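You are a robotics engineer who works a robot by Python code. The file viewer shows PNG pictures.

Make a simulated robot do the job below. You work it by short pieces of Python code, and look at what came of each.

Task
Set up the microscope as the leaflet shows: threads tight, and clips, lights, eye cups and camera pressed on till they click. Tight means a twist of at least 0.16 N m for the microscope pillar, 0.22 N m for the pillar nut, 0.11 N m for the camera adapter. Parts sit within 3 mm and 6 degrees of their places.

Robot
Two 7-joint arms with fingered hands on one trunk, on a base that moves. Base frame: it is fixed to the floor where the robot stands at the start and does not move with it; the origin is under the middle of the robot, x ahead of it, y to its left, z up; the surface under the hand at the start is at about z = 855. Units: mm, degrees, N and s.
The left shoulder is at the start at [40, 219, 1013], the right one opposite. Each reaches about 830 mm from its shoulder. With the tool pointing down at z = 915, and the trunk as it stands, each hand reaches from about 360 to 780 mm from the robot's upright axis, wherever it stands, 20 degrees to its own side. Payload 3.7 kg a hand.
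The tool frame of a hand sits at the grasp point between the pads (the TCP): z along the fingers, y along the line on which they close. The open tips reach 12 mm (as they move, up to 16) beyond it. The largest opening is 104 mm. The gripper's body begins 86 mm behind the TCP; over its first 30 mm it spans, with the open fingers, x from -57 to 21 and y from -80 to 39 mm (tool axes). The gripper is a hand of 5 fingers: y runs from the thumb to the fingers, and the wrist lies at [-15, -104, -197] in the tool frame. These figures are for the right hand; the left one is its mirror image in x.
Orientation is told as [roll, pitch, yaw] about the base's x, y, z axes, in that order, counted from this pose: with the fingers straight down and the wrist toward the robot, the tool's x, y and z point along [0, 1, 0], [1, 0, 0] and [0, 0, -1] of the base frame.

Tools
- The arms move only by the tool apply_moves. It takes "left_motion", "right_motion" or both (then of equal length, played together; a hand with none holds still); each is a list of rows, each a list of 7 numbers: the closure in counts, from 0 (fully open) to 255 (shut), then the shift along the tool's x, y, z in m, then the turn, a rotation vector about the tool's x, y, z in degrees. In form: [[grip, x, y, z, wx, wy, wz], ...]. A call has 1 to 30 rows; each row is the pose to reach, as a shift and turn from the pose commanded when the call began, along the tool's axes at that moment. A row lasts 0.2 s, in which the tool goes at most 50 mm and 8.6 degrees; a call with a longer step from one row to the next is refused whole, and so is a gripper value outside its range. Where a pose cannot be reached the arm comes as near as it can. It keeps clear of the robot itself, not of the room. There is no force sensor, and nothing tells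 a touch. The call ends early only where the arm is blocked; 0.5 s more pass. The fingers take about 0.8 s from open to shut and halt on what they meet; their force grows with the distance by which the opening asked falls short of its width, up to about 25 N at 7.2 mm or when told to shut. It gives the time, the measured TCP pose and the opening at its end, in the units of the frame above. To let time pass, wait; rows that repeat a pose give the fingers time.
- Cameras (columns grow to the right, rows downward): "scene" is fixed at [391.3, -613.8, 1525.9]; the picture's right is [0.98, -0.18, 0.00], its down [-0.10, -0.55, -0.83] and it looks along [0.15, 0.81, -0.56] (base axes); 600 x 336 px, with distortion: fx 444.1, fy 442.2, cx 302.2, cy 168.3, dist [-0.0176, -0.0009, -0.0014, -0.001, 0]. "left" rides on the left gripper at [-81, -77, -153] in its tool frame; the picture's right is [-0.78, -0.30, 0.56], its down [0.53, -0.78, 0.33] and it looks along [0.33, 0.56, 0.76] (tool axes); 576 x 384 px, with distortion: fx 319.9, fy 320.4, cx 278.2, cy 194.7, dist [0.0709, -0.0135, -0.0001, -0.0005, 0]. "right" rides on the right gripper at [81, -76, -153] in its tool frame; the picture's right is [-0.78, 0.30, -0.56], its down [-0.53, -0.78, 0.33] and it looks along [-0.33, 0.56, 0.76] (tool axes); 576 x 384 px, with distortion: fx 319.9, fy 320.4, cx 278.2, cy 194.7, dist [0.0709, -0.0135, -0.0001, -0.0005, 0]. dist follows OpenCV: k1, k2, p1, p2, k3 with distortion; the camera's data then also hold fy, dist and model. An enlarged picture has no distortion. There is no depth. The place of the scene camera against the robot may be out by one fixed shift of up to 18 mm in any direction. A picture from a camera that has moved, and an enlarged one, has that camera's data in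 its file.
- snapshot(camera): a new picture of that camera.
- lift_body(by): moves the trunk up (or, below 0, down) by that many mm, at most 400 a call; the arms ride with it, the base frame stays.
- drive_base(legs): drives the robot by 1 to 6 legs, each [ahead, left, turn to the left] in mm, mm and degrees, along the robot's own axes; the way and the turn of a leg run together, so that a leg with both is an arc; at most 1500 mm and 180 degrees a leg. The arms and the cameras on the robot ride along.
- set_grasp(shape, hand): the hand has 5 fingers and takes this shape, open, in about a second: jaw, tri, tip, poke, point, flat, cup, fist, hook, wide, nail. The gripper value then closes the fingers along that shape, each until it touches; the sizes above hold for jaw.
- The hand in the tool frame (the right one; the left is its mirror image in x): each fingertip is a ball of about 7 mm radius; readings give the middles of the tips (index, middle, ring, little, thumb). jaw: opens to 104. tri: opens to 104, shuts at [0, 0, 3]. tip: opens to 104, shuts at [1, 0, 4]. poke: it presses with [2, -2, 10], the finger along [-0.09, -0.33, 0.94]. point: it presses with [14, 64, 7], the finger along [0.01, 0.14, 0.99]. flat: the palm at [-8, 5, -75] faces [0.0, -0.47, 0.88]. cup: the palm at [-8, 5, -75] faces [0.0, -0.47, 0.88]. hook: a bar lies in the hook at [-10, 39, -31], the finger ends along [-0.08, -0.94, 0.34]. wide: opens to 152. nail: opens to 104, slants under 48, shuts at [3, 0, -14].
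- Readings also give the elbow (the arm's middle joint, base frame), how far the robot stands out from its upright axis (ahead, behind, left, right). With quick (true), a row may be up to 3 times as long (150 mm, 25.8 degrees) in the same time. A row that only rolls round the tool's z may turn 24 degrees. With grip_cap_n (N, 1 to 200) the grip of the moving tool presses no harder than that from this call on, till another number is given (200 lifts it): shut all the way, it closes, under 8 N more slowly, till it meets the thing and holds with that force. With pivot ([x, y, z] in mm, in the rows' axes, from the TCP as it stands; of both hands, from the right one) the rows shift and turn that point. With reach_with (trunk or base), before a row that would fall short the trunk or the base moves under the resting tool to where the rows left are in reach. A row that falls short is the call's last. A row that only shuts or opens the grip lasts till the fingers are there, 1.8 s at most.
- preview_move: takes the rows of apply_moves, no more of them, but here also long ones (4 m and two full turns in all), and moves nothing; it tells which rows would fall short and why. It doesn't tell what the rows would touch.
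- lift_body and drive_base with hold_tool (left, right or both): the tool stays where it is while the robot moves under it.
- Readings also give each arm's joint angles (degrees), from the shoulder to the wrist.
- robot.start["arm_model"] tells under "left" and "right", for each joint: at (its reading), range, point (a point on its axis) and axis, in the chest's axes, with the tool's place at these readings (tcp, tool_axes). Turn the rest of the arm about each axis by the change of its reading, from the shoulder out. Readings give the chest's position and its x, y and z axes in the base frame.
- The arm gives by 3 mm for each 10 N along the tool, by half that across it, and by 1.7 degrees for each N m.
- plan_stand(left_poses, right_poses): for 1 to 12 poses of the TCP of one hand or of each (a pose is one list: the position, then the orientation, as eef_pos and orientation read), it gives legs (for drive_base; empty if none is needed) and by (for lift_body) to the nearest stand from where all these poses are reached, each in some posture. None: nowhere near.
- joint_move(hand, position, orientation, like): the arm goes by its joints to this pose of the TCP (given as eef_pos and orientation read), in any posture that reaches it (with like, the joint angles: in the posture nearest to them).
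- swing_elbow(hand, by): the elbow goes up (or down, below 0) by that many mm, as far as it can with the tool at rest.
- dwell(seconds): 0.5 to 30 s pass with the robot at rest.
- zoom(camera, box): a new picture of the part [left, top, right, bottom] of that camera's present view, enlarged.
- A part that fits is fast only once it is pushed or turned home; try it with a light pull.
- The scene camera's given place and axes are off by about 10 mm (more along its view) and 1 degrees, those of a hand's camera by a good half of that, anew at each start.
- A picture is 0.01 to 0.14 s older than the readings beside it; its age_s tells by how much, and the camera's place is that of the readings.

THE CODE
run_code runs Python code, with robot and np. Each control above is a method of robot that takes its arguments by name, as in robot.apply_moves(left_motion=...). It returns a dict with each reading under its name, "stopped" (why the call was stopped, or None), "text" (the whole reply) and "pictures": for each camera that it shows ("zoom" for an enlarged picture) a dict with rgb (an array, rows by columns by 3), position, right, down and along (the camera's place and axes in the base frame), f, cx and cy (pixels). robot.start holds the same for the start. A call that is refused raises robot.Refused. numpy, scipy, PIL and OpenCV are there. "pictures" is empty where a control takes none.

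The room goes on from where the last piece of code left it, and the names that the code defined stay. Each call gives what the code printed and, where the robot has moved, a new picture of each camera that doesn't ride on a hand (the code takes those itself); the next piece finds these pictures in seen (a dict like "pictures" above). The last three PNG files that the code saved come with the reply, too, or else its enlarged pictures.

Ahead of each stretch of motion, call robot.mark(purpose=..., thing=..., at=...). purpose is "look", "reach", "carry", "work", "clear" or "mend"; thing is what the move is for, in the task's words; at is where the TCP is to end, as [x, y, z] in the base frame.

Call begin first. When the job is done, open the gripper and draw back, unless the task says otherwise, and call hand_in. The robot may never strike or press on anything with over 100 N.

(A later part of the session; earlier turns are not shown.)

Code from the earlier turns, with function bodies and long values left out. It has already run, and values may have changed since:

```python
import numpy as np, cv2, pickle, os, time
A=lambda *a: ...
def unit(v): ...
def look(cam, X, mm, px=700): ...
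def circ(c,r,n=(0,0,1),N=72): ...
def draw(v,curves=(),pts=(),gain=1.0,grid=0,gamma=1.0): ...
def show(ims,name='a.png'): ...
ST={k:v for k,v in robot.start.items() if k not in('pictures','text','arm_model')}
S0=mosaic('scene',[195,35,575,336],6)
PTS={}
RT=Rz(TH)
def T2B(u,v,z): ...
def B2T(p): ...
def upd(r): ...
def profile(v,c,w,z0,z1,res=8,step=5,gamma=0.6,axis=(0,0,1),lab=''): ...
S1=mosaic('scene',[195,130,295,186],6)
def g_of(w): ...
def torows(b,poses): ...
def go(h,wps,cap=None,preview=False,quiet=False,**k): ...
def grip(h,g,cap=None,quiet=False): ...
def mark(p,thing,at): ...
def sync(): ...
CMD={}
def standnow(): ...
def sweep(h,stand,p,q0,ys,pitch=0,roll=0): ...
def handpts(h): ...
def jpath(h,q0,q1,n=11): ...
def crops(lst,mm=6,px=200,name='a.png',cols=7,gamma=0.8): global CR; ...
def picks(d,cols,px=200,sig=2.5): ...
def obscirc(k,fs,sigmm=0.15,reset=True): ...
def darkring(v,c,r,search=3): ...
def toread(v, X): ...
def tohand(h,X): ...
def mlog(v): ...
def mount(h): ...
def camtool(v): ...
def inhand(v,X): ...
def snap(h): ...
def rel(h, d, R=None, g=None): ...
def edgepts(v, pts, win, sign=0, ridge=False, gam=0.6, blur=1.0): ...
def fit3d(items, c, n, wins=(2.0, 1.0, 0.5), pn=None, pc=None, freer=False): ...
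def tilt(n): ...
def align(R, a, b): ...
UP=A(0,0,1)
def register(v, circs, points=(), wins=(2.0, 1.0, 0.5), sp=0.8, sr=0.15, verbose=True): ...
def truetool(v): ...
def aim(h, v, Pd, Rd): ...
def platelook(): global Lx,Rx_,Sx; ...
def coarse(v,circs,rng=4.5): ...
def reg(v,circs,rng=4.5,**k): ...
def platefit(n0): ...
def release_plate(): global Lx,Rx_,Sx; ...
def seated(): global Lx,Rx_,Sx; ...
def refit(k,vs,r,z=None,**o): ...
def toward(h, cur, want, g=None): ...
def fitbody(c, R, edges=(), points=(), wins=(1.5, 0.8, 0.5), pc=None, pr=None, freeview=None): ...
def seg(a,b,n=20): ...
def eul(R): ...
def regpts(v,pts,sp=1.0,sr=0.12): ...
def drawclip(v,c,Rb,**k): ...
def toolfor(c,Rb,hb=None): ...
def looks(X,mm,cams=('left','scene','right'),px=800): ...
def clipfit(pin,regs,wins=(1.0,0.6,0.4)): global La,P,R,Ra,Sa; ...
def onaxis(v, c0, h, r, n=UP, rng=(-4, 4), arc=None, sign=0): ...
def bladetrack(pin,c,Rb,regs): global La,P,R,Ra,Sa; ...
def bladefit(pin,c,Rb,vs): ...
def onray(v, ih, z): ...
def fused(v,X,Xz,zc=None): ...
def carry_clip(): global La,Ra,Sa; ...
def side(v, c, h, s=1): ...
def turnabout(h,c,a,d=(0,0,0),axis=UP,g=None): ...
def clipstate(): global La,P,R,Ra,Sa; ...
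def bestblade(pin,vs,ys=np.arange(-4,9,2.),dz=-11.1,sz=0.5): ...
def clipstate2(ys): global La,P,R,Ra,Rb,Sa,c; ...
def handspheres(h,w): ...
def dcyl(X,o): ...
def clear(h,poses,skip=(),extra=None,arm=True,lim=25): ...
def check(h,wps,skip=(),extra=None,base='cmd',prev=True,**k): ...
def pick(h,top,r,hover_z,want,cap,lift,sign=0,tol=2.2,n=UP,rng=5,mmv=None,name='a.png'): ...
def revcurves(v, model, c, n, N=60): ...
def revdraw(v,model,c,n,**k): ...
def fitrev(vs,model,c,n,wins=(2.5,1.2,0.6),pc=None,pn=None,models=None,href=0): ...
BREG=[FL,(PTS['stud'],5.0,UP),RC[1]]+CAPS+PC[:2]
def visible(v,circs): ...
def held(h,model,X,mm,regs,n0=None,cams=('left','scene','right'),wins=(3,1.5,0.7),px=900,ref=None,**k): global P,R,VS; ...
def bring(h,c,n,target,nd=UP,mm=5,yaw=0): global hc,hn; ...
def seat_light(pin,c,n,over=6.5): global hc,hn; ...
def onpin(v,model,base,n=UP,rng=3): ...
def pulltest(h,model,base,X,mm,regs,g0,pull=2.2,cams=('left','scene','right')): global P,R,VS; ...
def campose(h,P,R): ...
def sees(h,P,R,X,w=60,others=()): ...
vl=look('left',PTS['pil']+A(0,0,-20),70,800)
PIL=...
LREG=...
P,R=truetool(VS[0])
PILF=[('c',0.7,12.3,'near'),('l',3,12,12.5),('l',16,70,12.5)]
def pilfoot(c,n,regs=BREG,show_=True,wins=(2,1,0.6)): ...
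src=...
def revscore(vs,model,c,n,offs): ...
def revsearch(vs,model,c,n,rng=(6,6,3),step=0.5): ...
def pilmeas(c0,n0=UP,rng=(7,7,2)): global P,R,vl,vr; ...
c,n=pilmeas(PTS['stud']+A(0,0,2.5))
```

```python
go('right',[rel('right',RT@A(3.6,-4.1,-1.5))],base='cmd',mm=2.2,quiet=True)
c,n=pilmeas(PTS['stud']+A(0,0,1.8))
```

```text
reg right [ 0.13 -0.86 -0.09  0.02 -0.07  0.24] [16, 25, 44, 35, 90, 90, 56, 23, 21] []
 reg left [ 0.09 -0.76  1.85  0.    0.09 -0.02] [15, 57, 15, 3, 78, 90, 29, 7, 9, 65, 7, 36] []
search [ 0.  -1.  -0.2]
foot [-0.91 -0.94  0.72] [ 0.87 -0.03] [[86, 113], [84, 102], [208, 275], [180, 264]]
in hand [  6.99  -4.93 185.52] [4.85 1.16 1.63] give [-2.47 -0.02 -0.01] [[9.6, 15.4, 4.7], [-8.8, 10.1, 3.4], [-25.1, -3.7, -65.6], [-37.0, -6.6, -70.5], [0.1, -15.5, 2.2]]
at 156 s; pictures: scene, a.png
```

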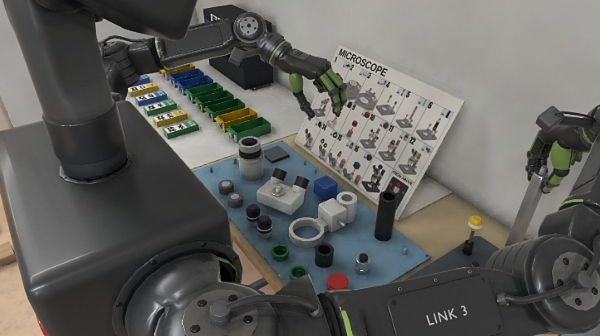

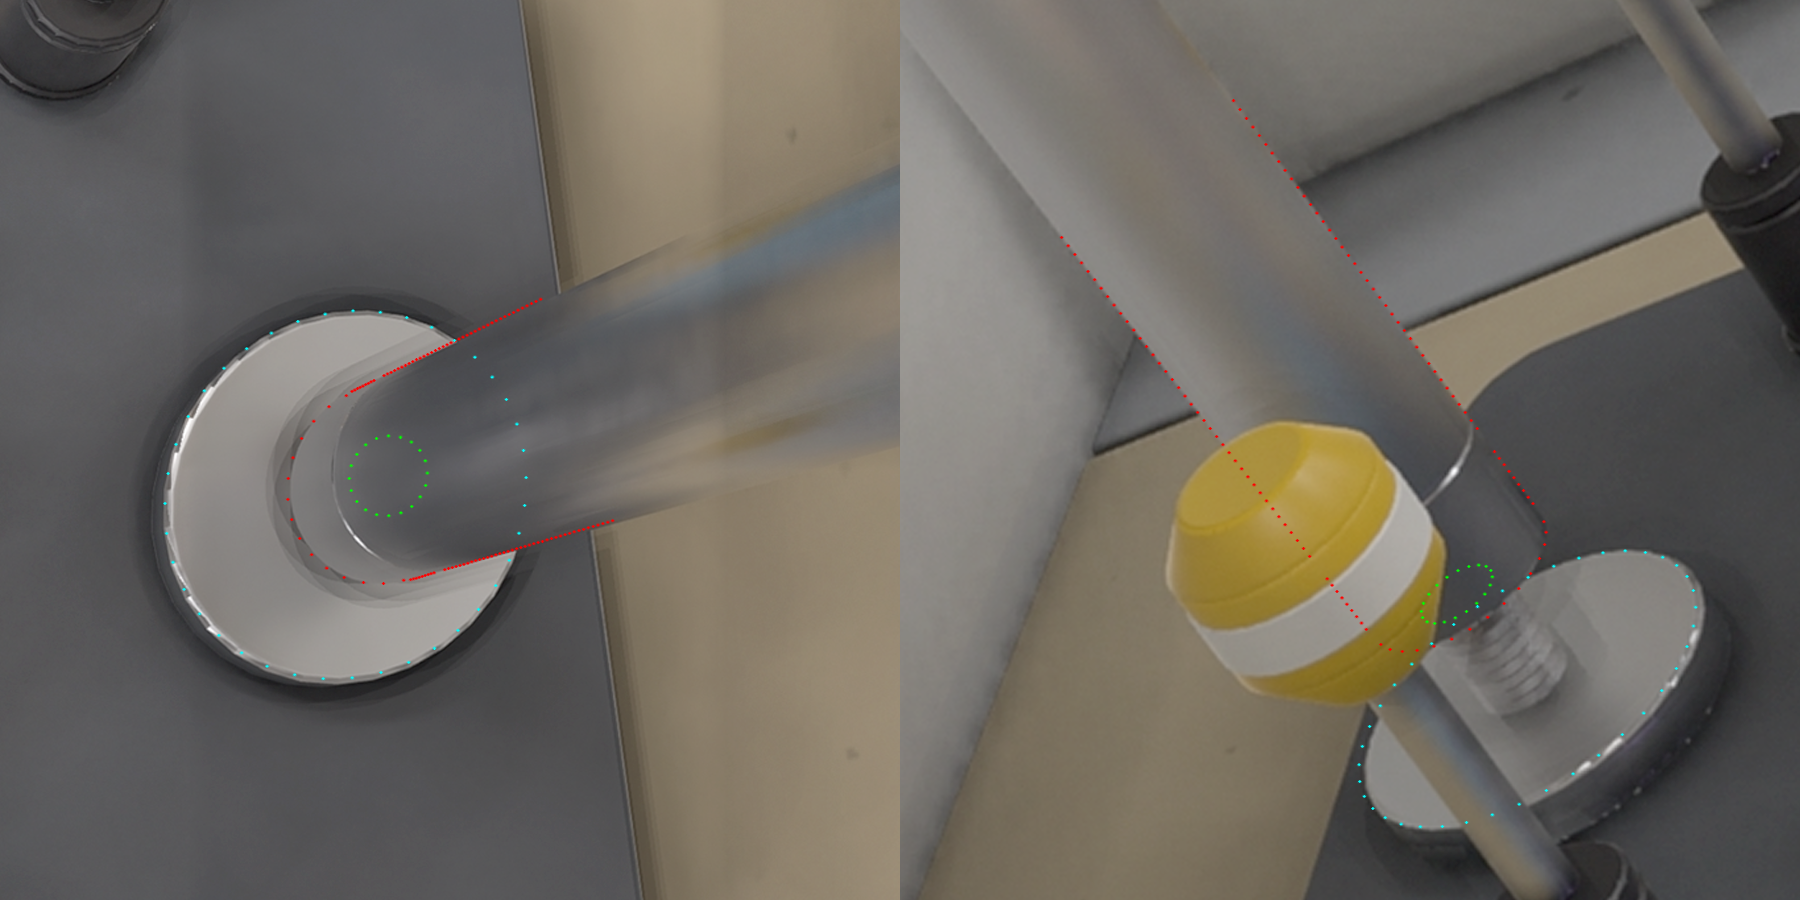

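```python
go('right',[rel('right',RT@A(0.6,0.8,-1.0)),rel('right',RT@A(0.6,0.8,-6.5))],base='cmd',mm=2.5,blend=0,quiet=True)
c,n=pilmeas(PTS['stud']+A(0,0,-3),rng=(3,3,4))
```

```text
reg right [ 0.13 -0.64  0.15 -0.01 -0.05  0.18] [15, 23, 40, 30, 87, 81, 50, 22, 18] []
 reg left [ 0.16 -0.89  1.95  0.01  0.09  0.01] [14, 59, 16, 2, 66, 89, 20, 7, 10, 60, 4, 40] []
search [ 2.  0. -1.]
foot [ 1.62 -0.32 -0.73] [0.38 0.37] [[75, 119], [84, 104], [192, 244], [198, 268]]
in hand [  5.44  -6.06 184.36] [4.92 1.11 0.5 ] give [-2.02  1.13  3.92] [[9.6, 15.4, 4.7], [-8.8, 10.1, 3.4], [-25.1, -3.7, -65.6], [-37.0, -6.6, -70.5], [0.1, -15.5, 2.2]]
at 157 s; pictures: scene, a.png
```

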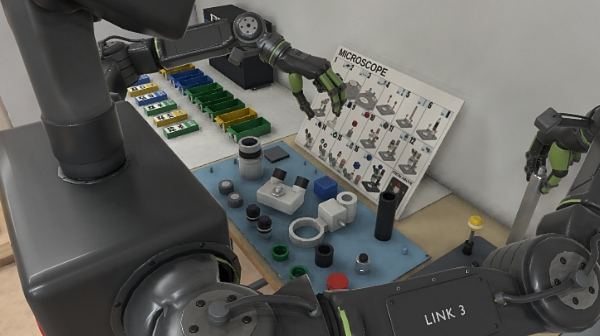

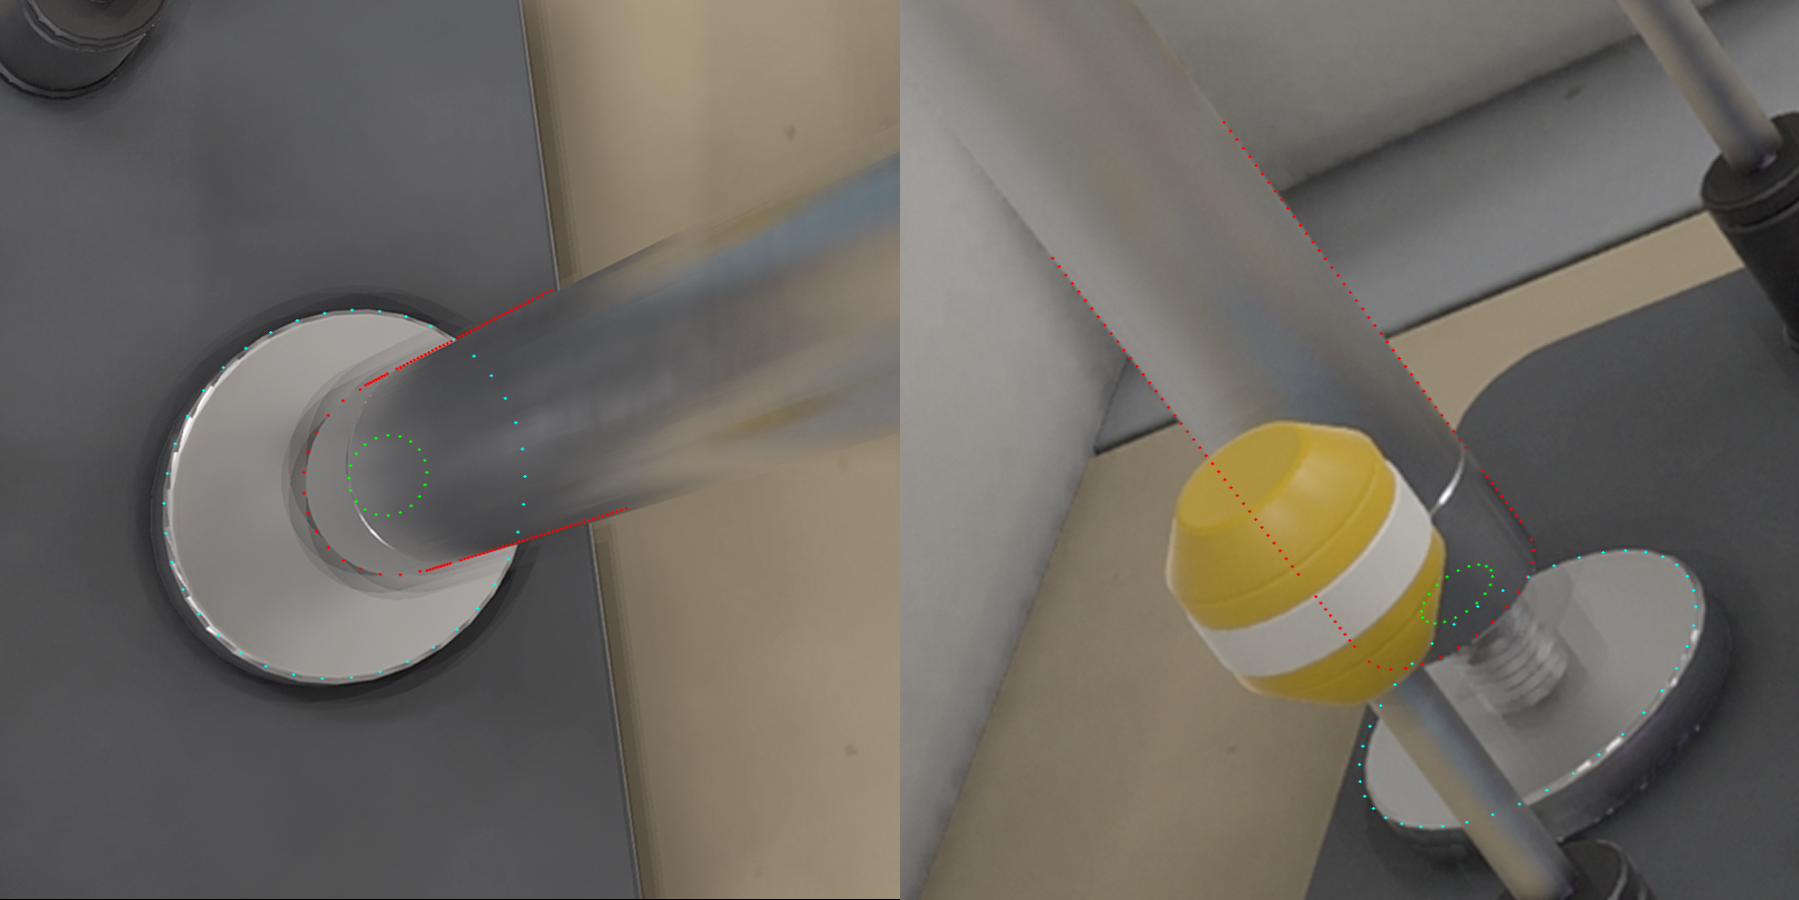

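```python
go('right',[rel('right',RT@A(-1.5,-0.1,2.4)),rel('right',RT@A(-3.4,-0.3,2.4))],base='cmd',mm=1.8,blend=0,quiet=True)
c,n=pilmeas(PTS['stud']+A(0,0,-2),rng=(3,3,4))
```

```text
reg right [ 0.48 -0.89 -0.16  0.12 -0.06  0.15] [15, 23, 41, 32, 90, 90, 54, 20, 27] []
 reg left [ 0.11 -0.77  1.92  0.02  0.09 -0.02] [16, 52, 15, 2, 65, 90, 26, 6, 8, 68, 1, 38] []
search [ 1.5 -0.5 -1. ]
foot [ 1.57 -0.37 -0.67] [-0.24  0.08] [[83, 121], [88, 103], [196, 252], [189, 266]]
in hand [  4.02  -3.72 184.48] [4.61 0.88 0.54] give [-0.77  0.79  1.64] [[7.6, 16.1, 4.1], [-8.8, 10.1, 3.4], [-25.1, -3.7, -65.6], [-37.0, -6.6, -70.5], [0.1, -15.5, 2.2]]
at 158 s; pictures: scene, a.png
```

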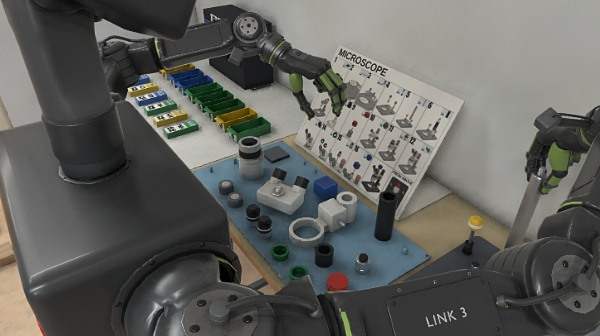

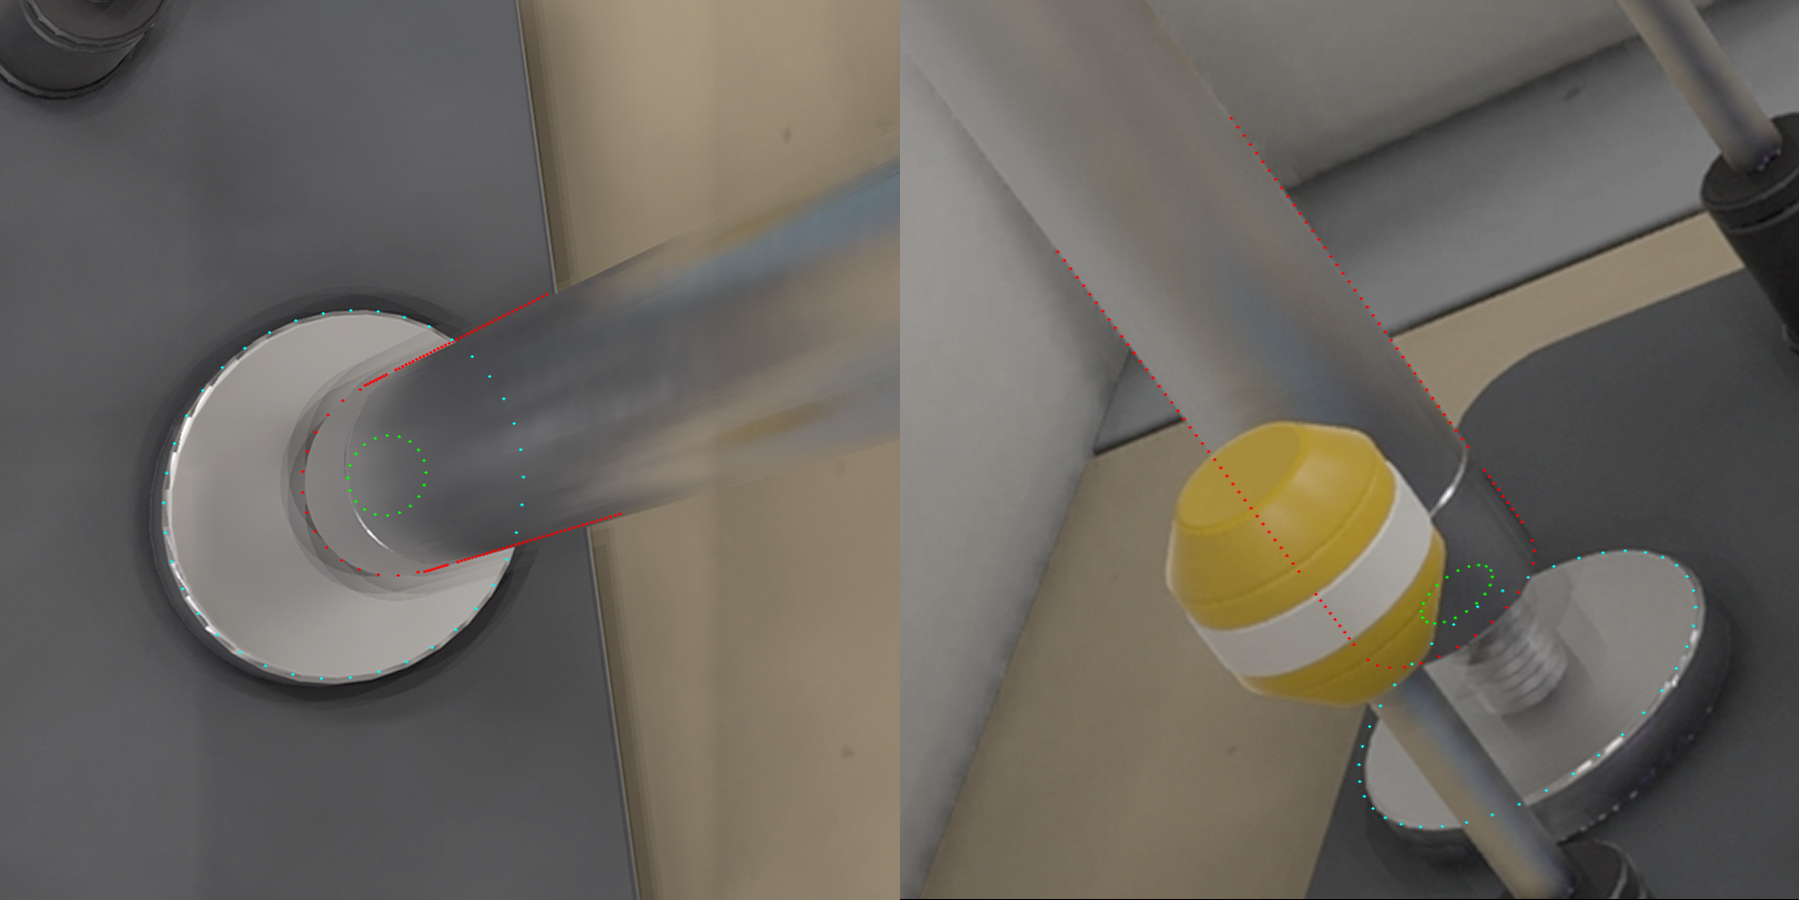

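```python
go('right',[rel('right',RT@A(-0.3,0,1.8))],base='cmd',mm=0.7,blend=0,quiet=True)
c,n=pilmeas(PTS['stud']+A(0,0,-1),rng=(4,4,3))
```

```text
reg right [ 0.11 -0.44  0.09  0.01 -0.04  0.23] [14, 24, 40, 34, 90, 90, 54, 22, 22] []
 reg left [ 0.17 -0.67  2.02 -0.    0.09 -0.04] [15, 54, 14, 2, 65, 89, 26, 6, 10, 65, 2, 33] []
search [-1.  -0.  -1.5]
foot [-1.47 -0.06 -1.06] [ 0.64 -0.09] [[69, 120], [87, 98], [171, 264], [206, 273]]
in hand [  5.99  -4.34 184.8 ] [4.32 1.1  0.88] give [-1.06  0.56 -0.23] [[7.4, 17.4, 4.0], [-8.8, 10.1, 3.4], [-25.1, -3.7, -65.6], [-37.0, -6.6, -70.5], [0.1, -15.5, 2.2]]
at 159 s; pictures: scene, a.png
```

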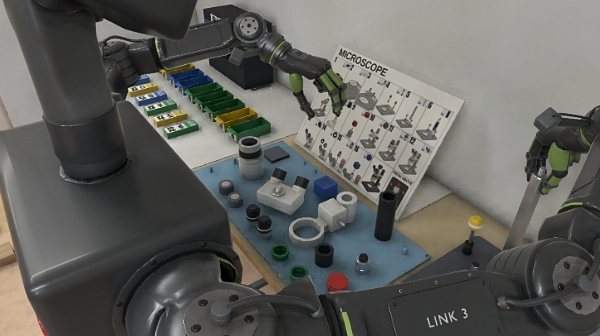

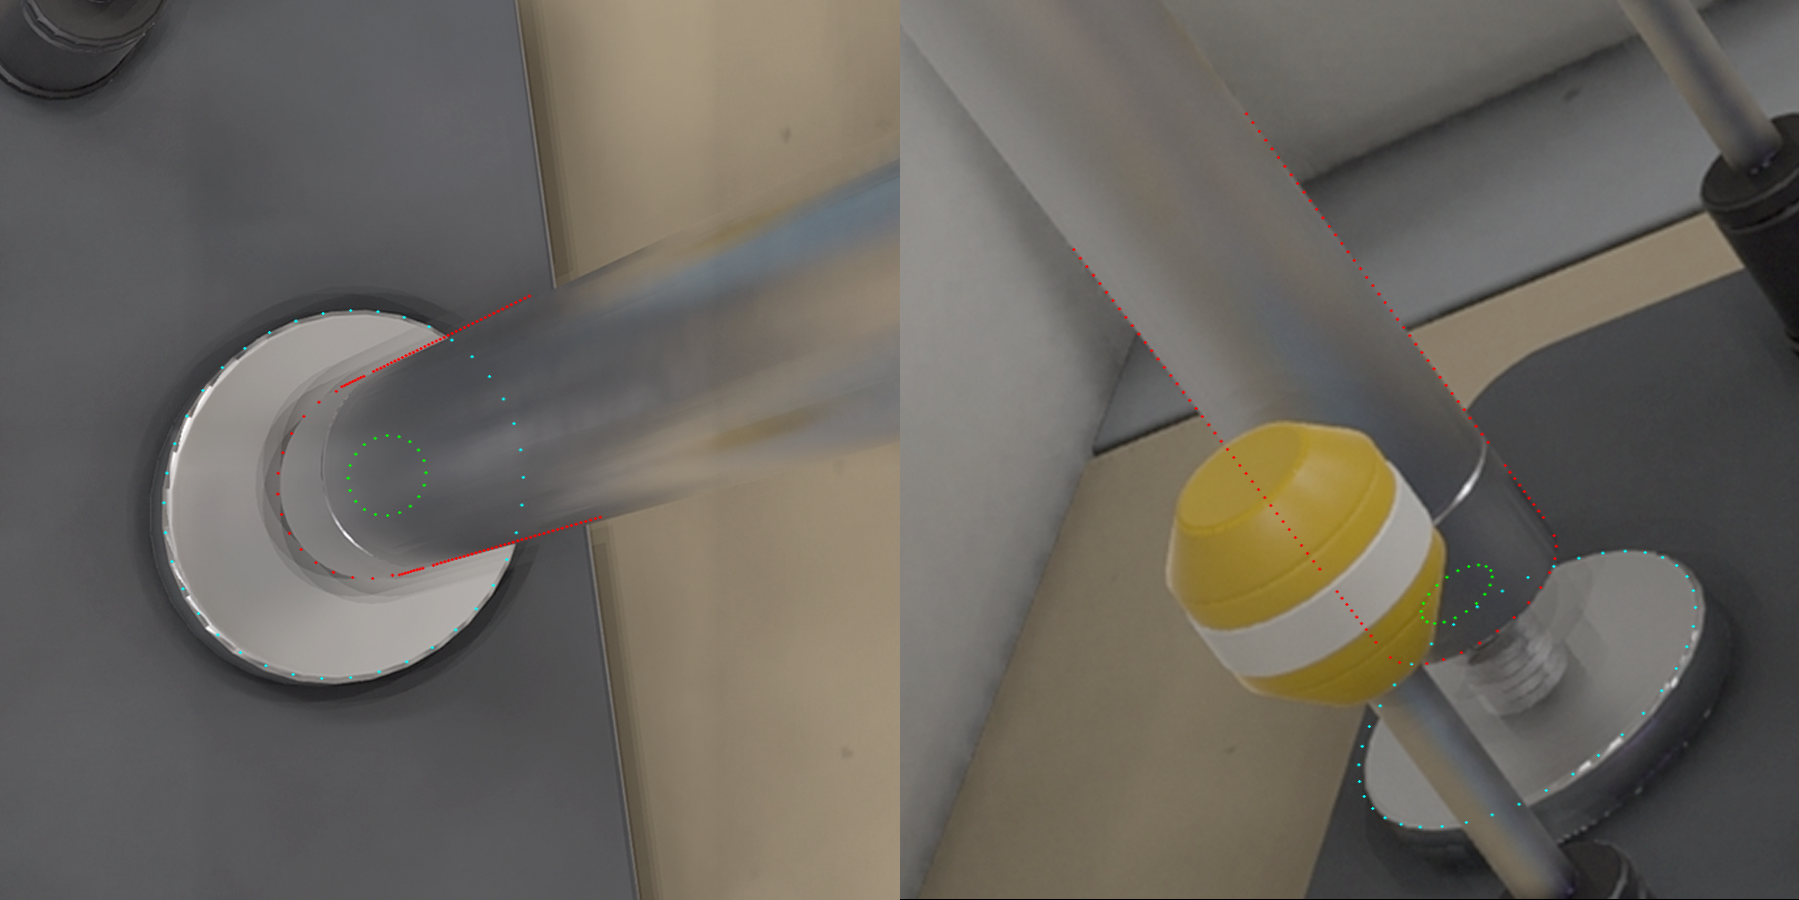

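```python
go('right',[rel('right',RT@A(1.0,0,-0.2)),rel('right',RT@A(1.0,0,-3.2))],base='cmd',mm=0.9,blend=0,quiet=True)
c,n=pilmeas(PTS['stud']+A(0,0,-2),rng=(3,3,3))
```

```text
reg right [ 0.55 -0.02 -0.37  0.08 -0.05  0.17] [15, 22, 37, 35, 90, 90, 55, 24, 17] []
 reg left [ 0.27 -1.01  1.95 -0.    0.08  0.01] [10, 56, 17, 2, 61, 90, 21, 6, 9, 59, 4, 41] []
search [-3.  -0.5 -3. ]
foot [-4.13 -0.47 -3.21] [ 1.54 -0.27] [[85, 109], [78, 91], [199, 260], [184, 267]]
in hand [  7.89  -6.8  186.77] [3.17 0.29 2.97] give [-2.34  0.84  2.87] [[8.3, 15.6, 3.8], [-9.3, 9.5, 3.2], [-25.1, -3.7, -65.6], [-37.0, -6.6, -70.5], [-1.8, -16.1, 2.6]]
at 161 s; pictures: scene, a.png
```

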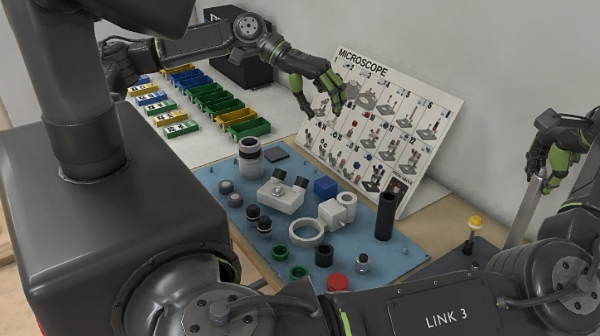

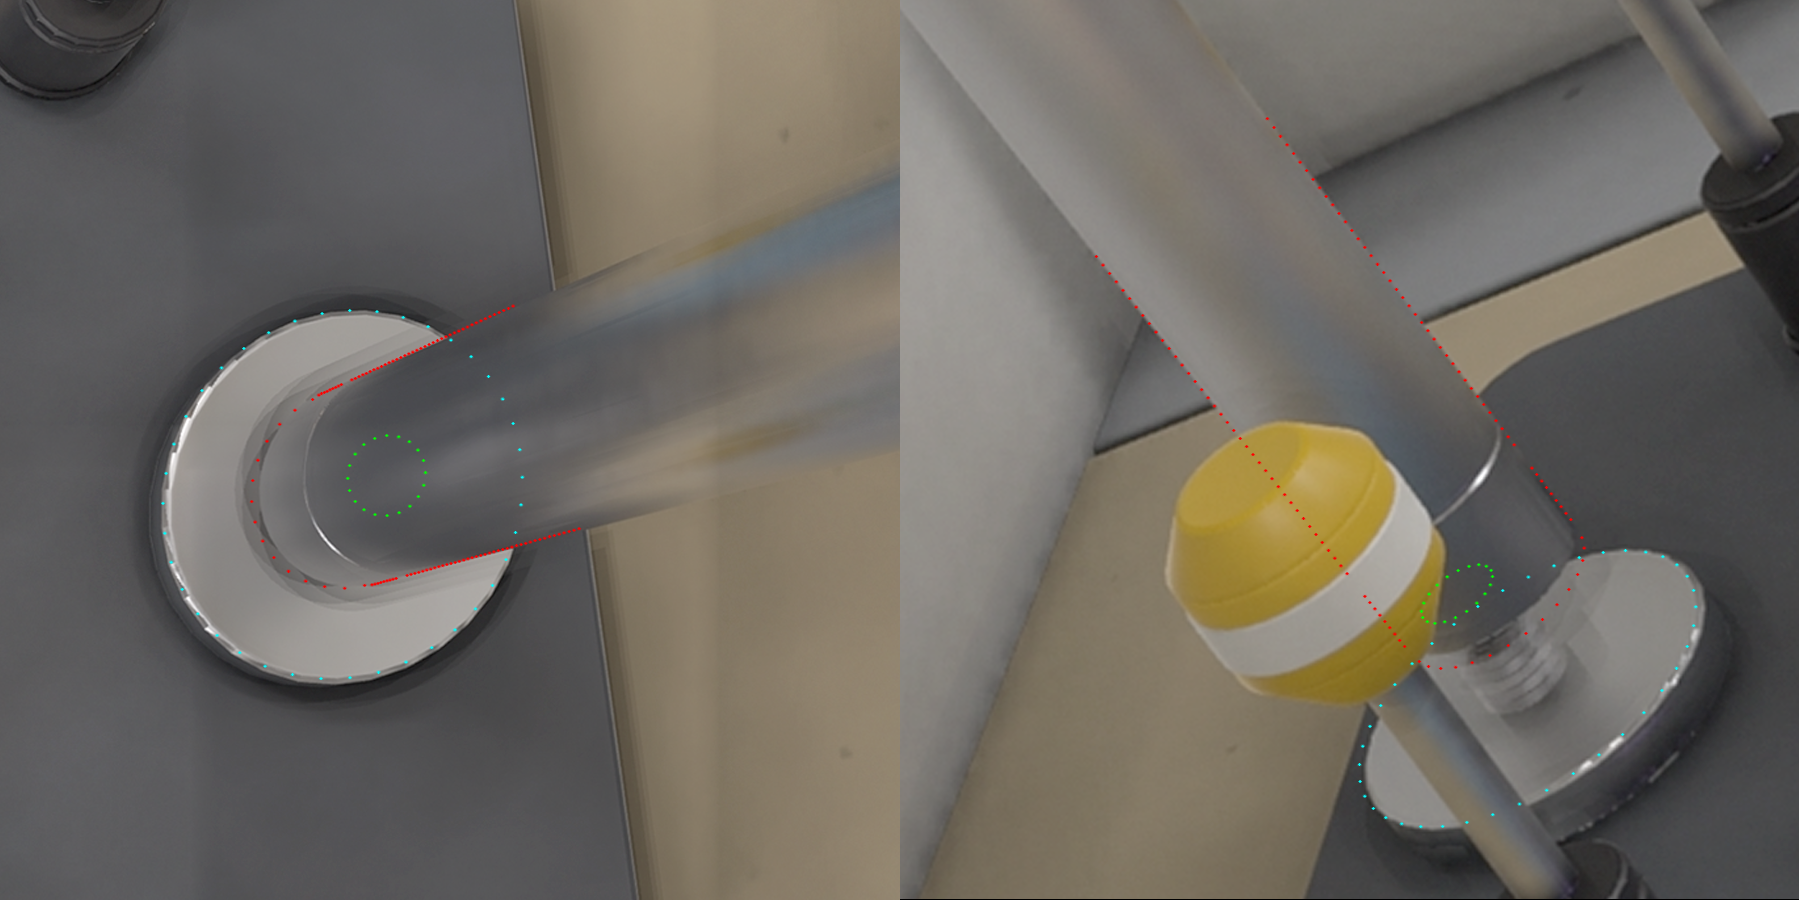

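```python
vs=looks(PTS['stud']+A(0,0,25),55,('right','left'),900)
far=[look('left',PTS['stud']+A(0,0,90),140,1400),look('scene',PTS['stud']+A(0,0,90),140,1400)]
c,n,q=fitrev(vs+far,None,c+A(0,0,2.3),n,(1.2,0.7),models=[PILF,PILF,PIL[2:],PIL[2:]]); print('foot',B2T(c-PTS['stud']),tilt(n),q,R.T@(c+n*184-P))
v1=look('left',PTS['stud'],25,900); v2=look('right',P,40,900)
show([revdraw(v1,PILF,c,n,gamma=0.7),draw(v2,gamma=0.7)],'a.png')
show([profile(v,PTS['stud'],20,870,905,res=18) for v in (S0,S1)],'b.png')
```

```text
foot [-4.08 -0.42 -0.58] [ 1.56 -0.33] [[96, 120], [88, 103], [191, 269], [199, 269]] [2.99 0.33 0.34]
at 161 s; pictures: a.png, b.png
```

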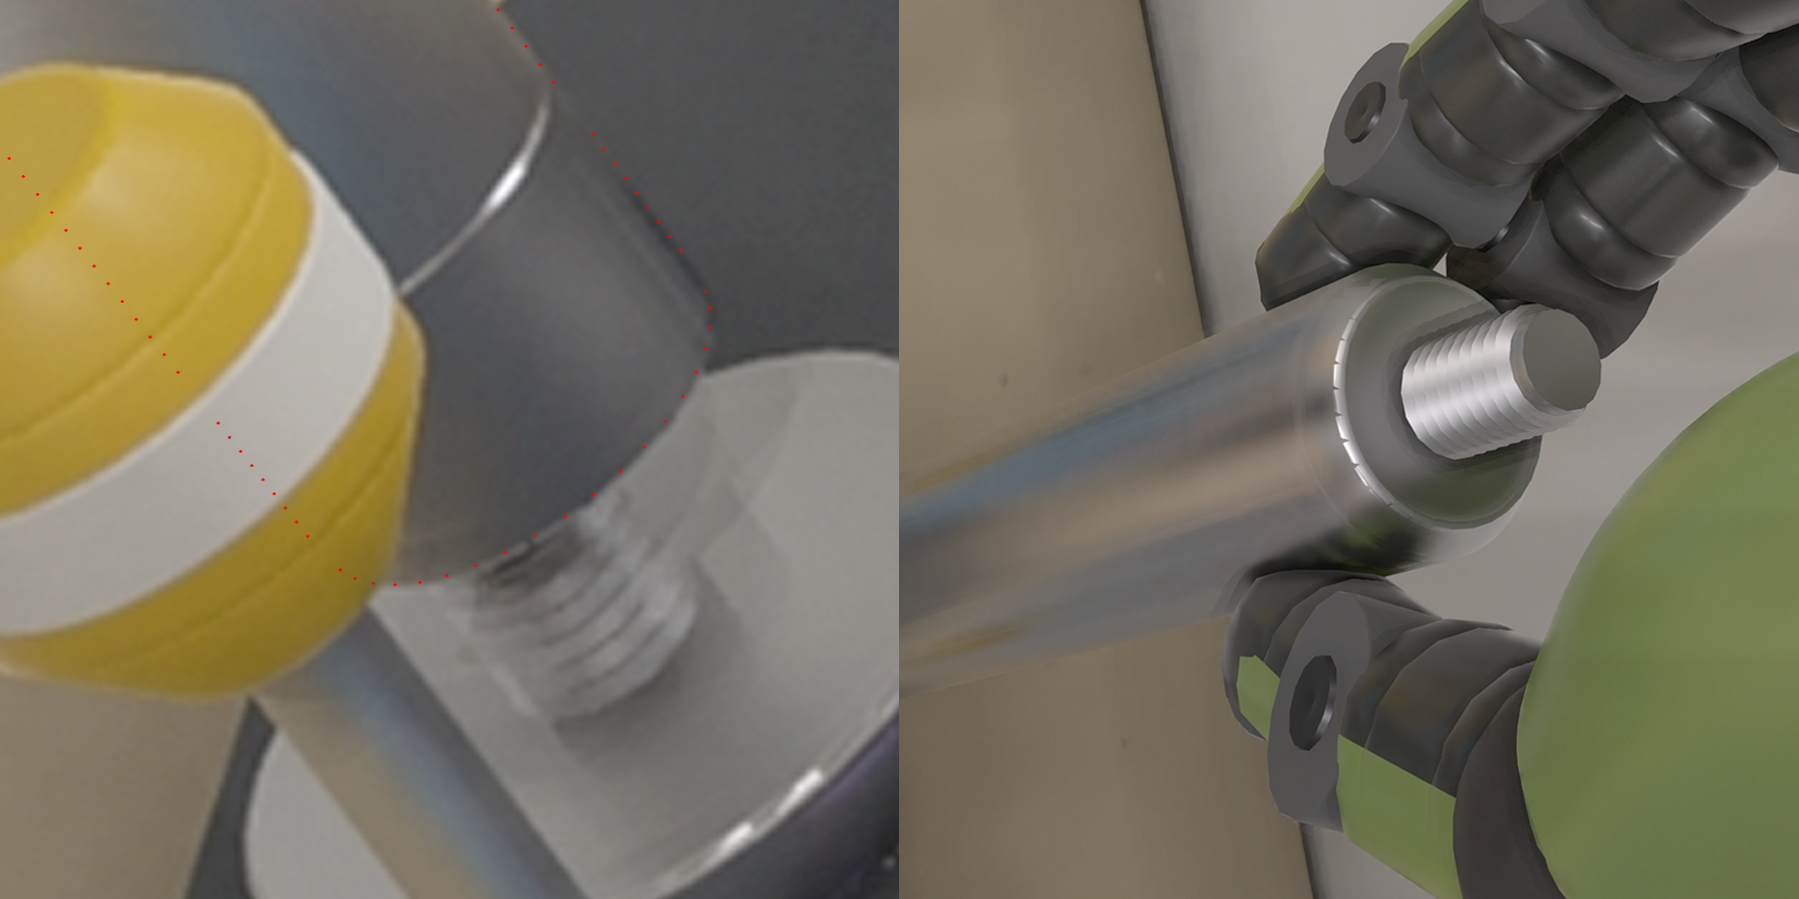

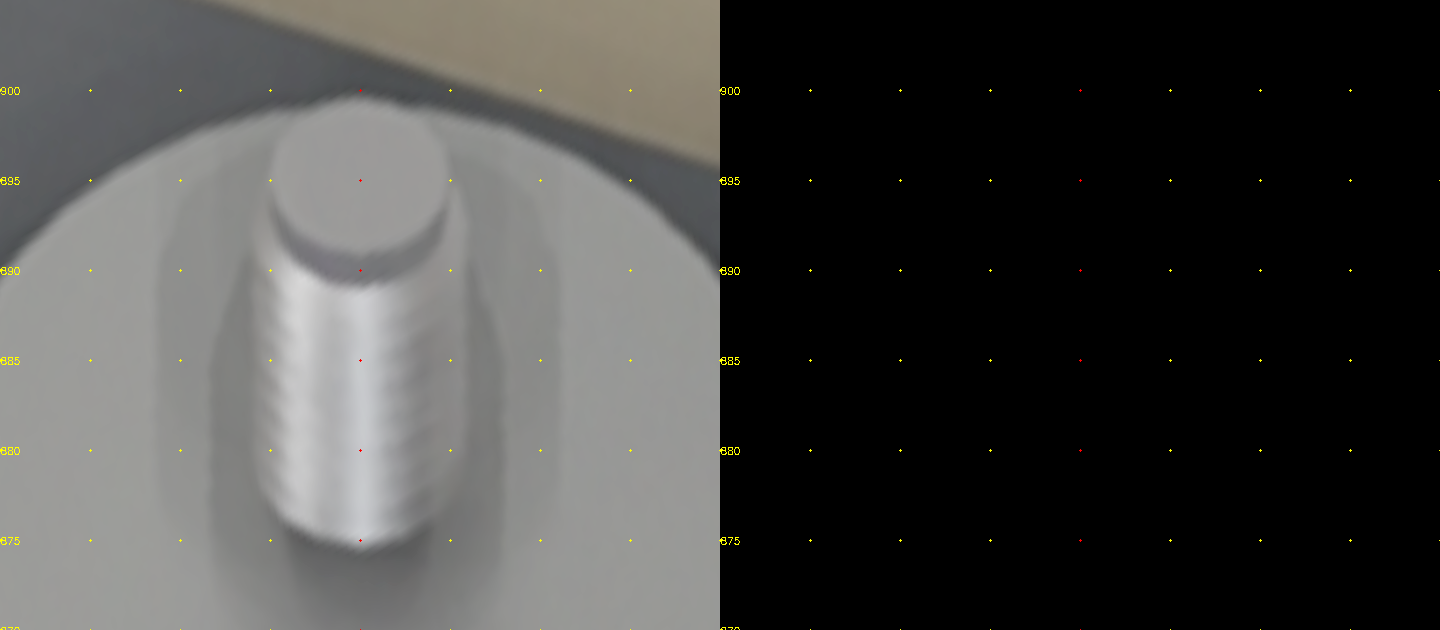

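```python
go('right',[rel('right',RT@A(0.8,0.3,4.6))],base='cmd',mm=1.6,blend=0,quiet=True)
def quickfoot(c0,n0,rng=(6,6,2)):
    global P,R
    vr=look('right',T2B(735,-442,900),120,1300); mlog(vr); reg(vr,visible(vr,BREG[:1]+BREG[2:]+LREG[:3]),verbose=False); P,R=truetool(vr)
    vl=look('left',T2B(735,-442,900),120,1300); reg(vl,BREG[:1]+BREG[2:]+LREG,verbose=False)
    vs=looks(PTS['stud']+A(0,0,25),55,('right','left'),900)
    c=revsearch(vs,PILF,c0,n0,rng); n=unit(P+R@A(4,1,1.5)-c)
    c,n,q=fitrev(vs,PILF,c,n,(1.5,0.8),pn=0.2); print(ST['t'],'foot',B2T(c-PTS['stud']),tilt(n),q,'TCP',B2T(P-PTS['stud']),'give',B2T(P-CMD['right'][0]))
    show([revdraw(v,PILF,c,n,pts=[PTS['stud']],gamma=0.7) for v in vs],'a.png')
    return c,n
for i in range(4):
    if i: upd(robot.dwell(seconds=0.5))
    c,n=quickfoot(PTS['stud']+A(0,0,0.7),UP)
```

```text
161.7 foot [ 0.28  2.05 -0.12] [ 0.37 -0.66] [[72, 112], [95, 104]] TCP [  4.51  -2.58 184.86] give [-1.82  1.42 -0.55]
162.2 foot [-0.18  3.    0.54] [ 0.52 -0.93] [[76, 111], [89, 106]] TCP [  4.9   -2.3  185.03] give [-1.43  1.7  -0.38]
162.7 foot [-0.34  3.26  1.29] [ 0.49 -1.05] [[89, 109], [92, 103]] TCP [  4.88  -2.51 185.52] give [-1.44  1.49  0.1 ]
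163.2 foot [-0.17  3.16  1.11] [ 0.49 -1.12] [[93, 111], [88, 106]] TCP [  4.79  -2.65 185.57] give [-1.54  1.35  0.16]
at 163 s; pictures: scene, a.png
```

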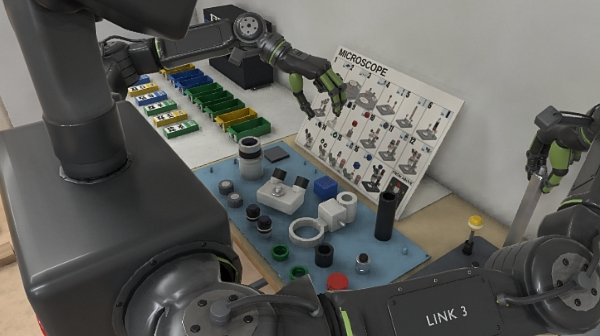

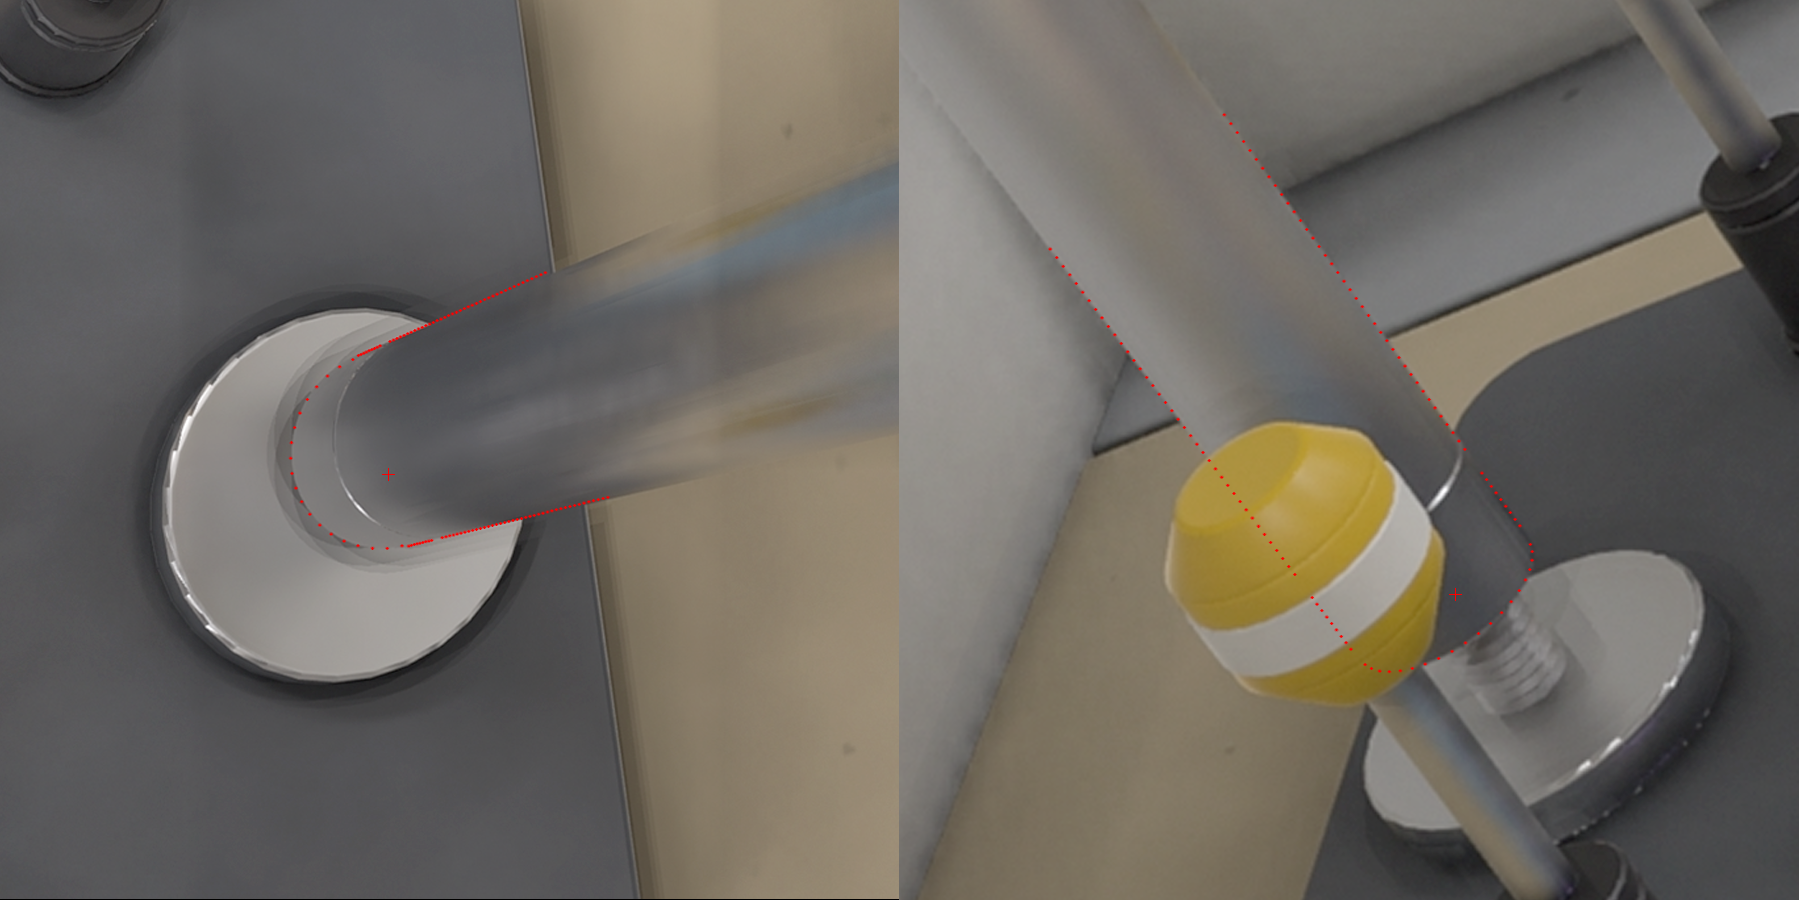

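```python
go('right',[rel('right',RT@A(0.2,-2.8,-0.6))],base='cmd',mm=0.6,blend=0,quiet=True)
c,n=quickfoot(PTS['stud']+A(0,0,0.5),UP); print(R.T@(c-P),ST['right_fingertips'],ST['right_joint angles'],ST['chest position'])
```

```text
164.9 foot [0.84 0.6  0.35] [ 0.52 -1.18] [[93, 117], [88, 101]] TCP [  5.66  -5.36 185.18] give [-0.87  1.44  0.37]
[  7.26  -2.24 184.84] [[8.3, 15.6, 3.8], [-9.3, 8.6, 2.8], [-25.1, -3.7, -65.6], [-37.0, -6.6, -70.5], [-1.5, -16.9, 3.1]] [84.8, 21.8, -51.3, 44.5, 82.5, -80.3, -37.3] [229.6, -201.4, 1196.2]
at 165 s; pictures: scene, a.png
```

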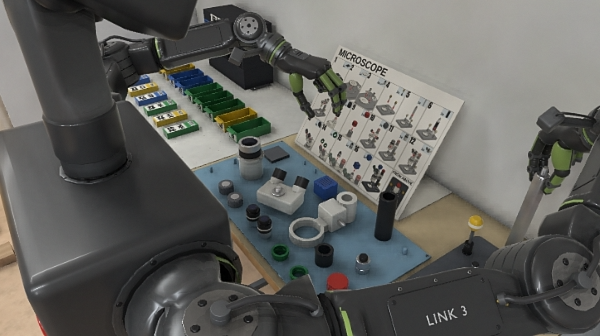

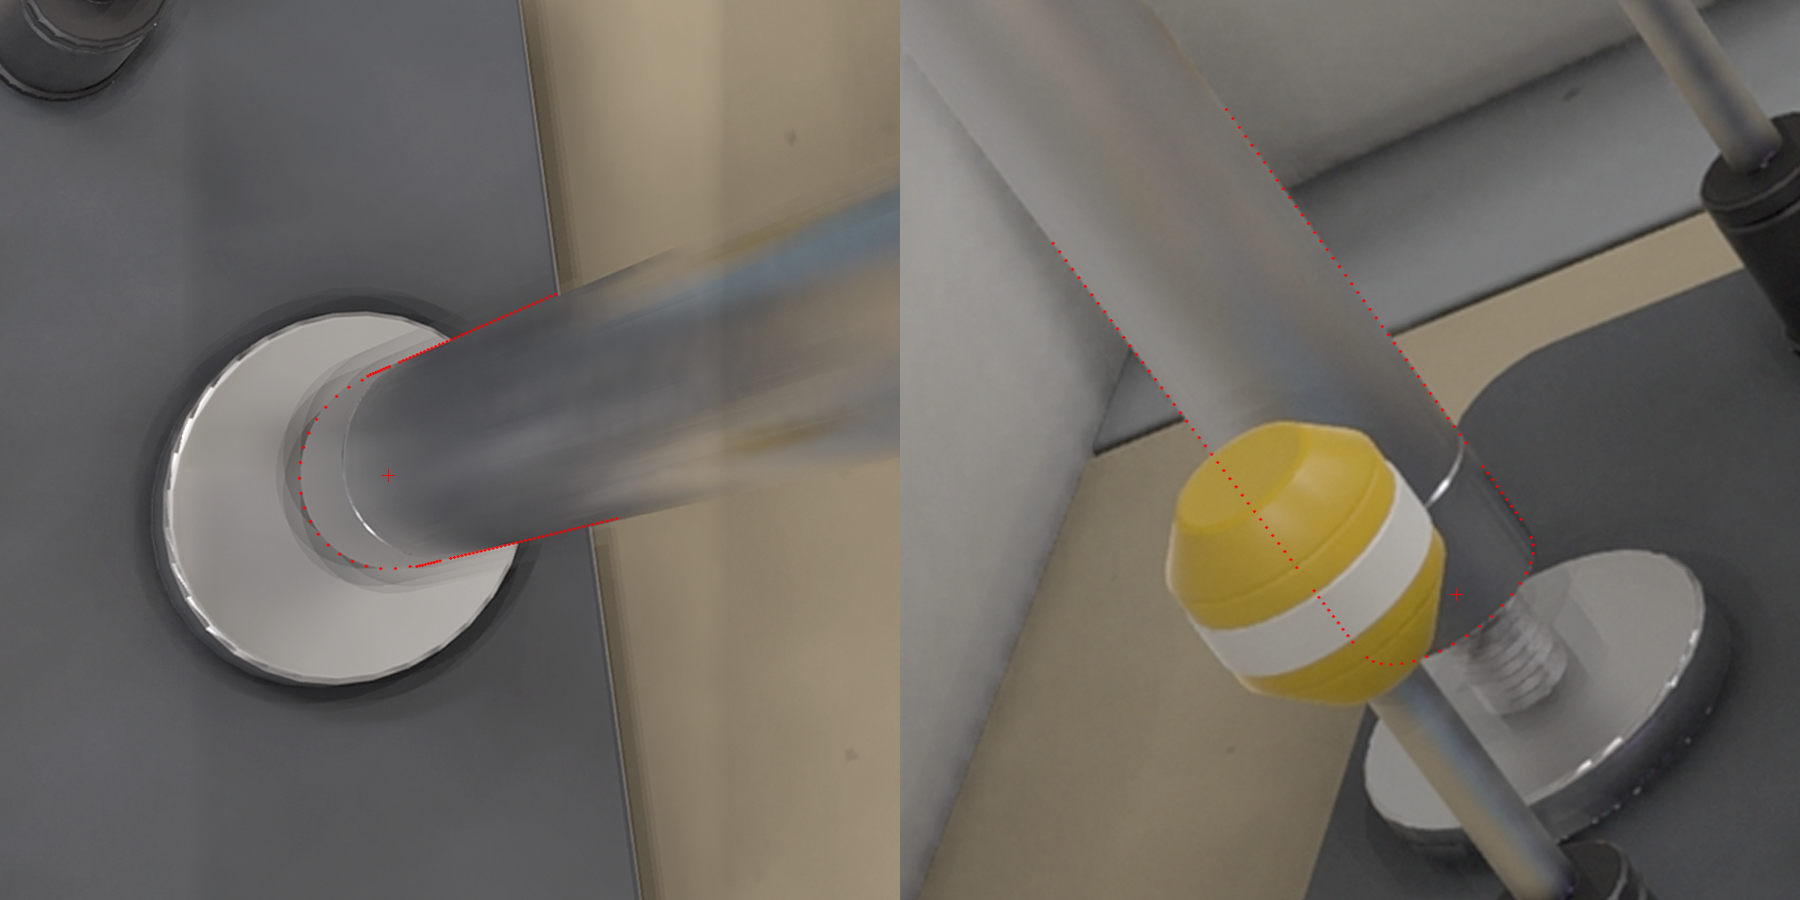

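```python
go('right',[rel('right',RT@A(-0.7,-0.6,-0.4)),rel('right',RT@A(-0.7,-0.6,-2.6))],base='cmd',mm=0.5,blend=0,quiet=True)
c,n=quickfoot(PTS['stud']+A(0,0,-1.5),UP); print(R.T@(c-P))
```

```text
166.6 foot [-0.72 -2.35 -1.13] [ 0.66 -0.42] [[103, 126], [89, 107]] TCP [  4.46  -5.91 183.86] give [-1.37  1.49  1.65]
[  6.21  -4.79 184.93]
at 167 s; pictures: scene, a.png
```

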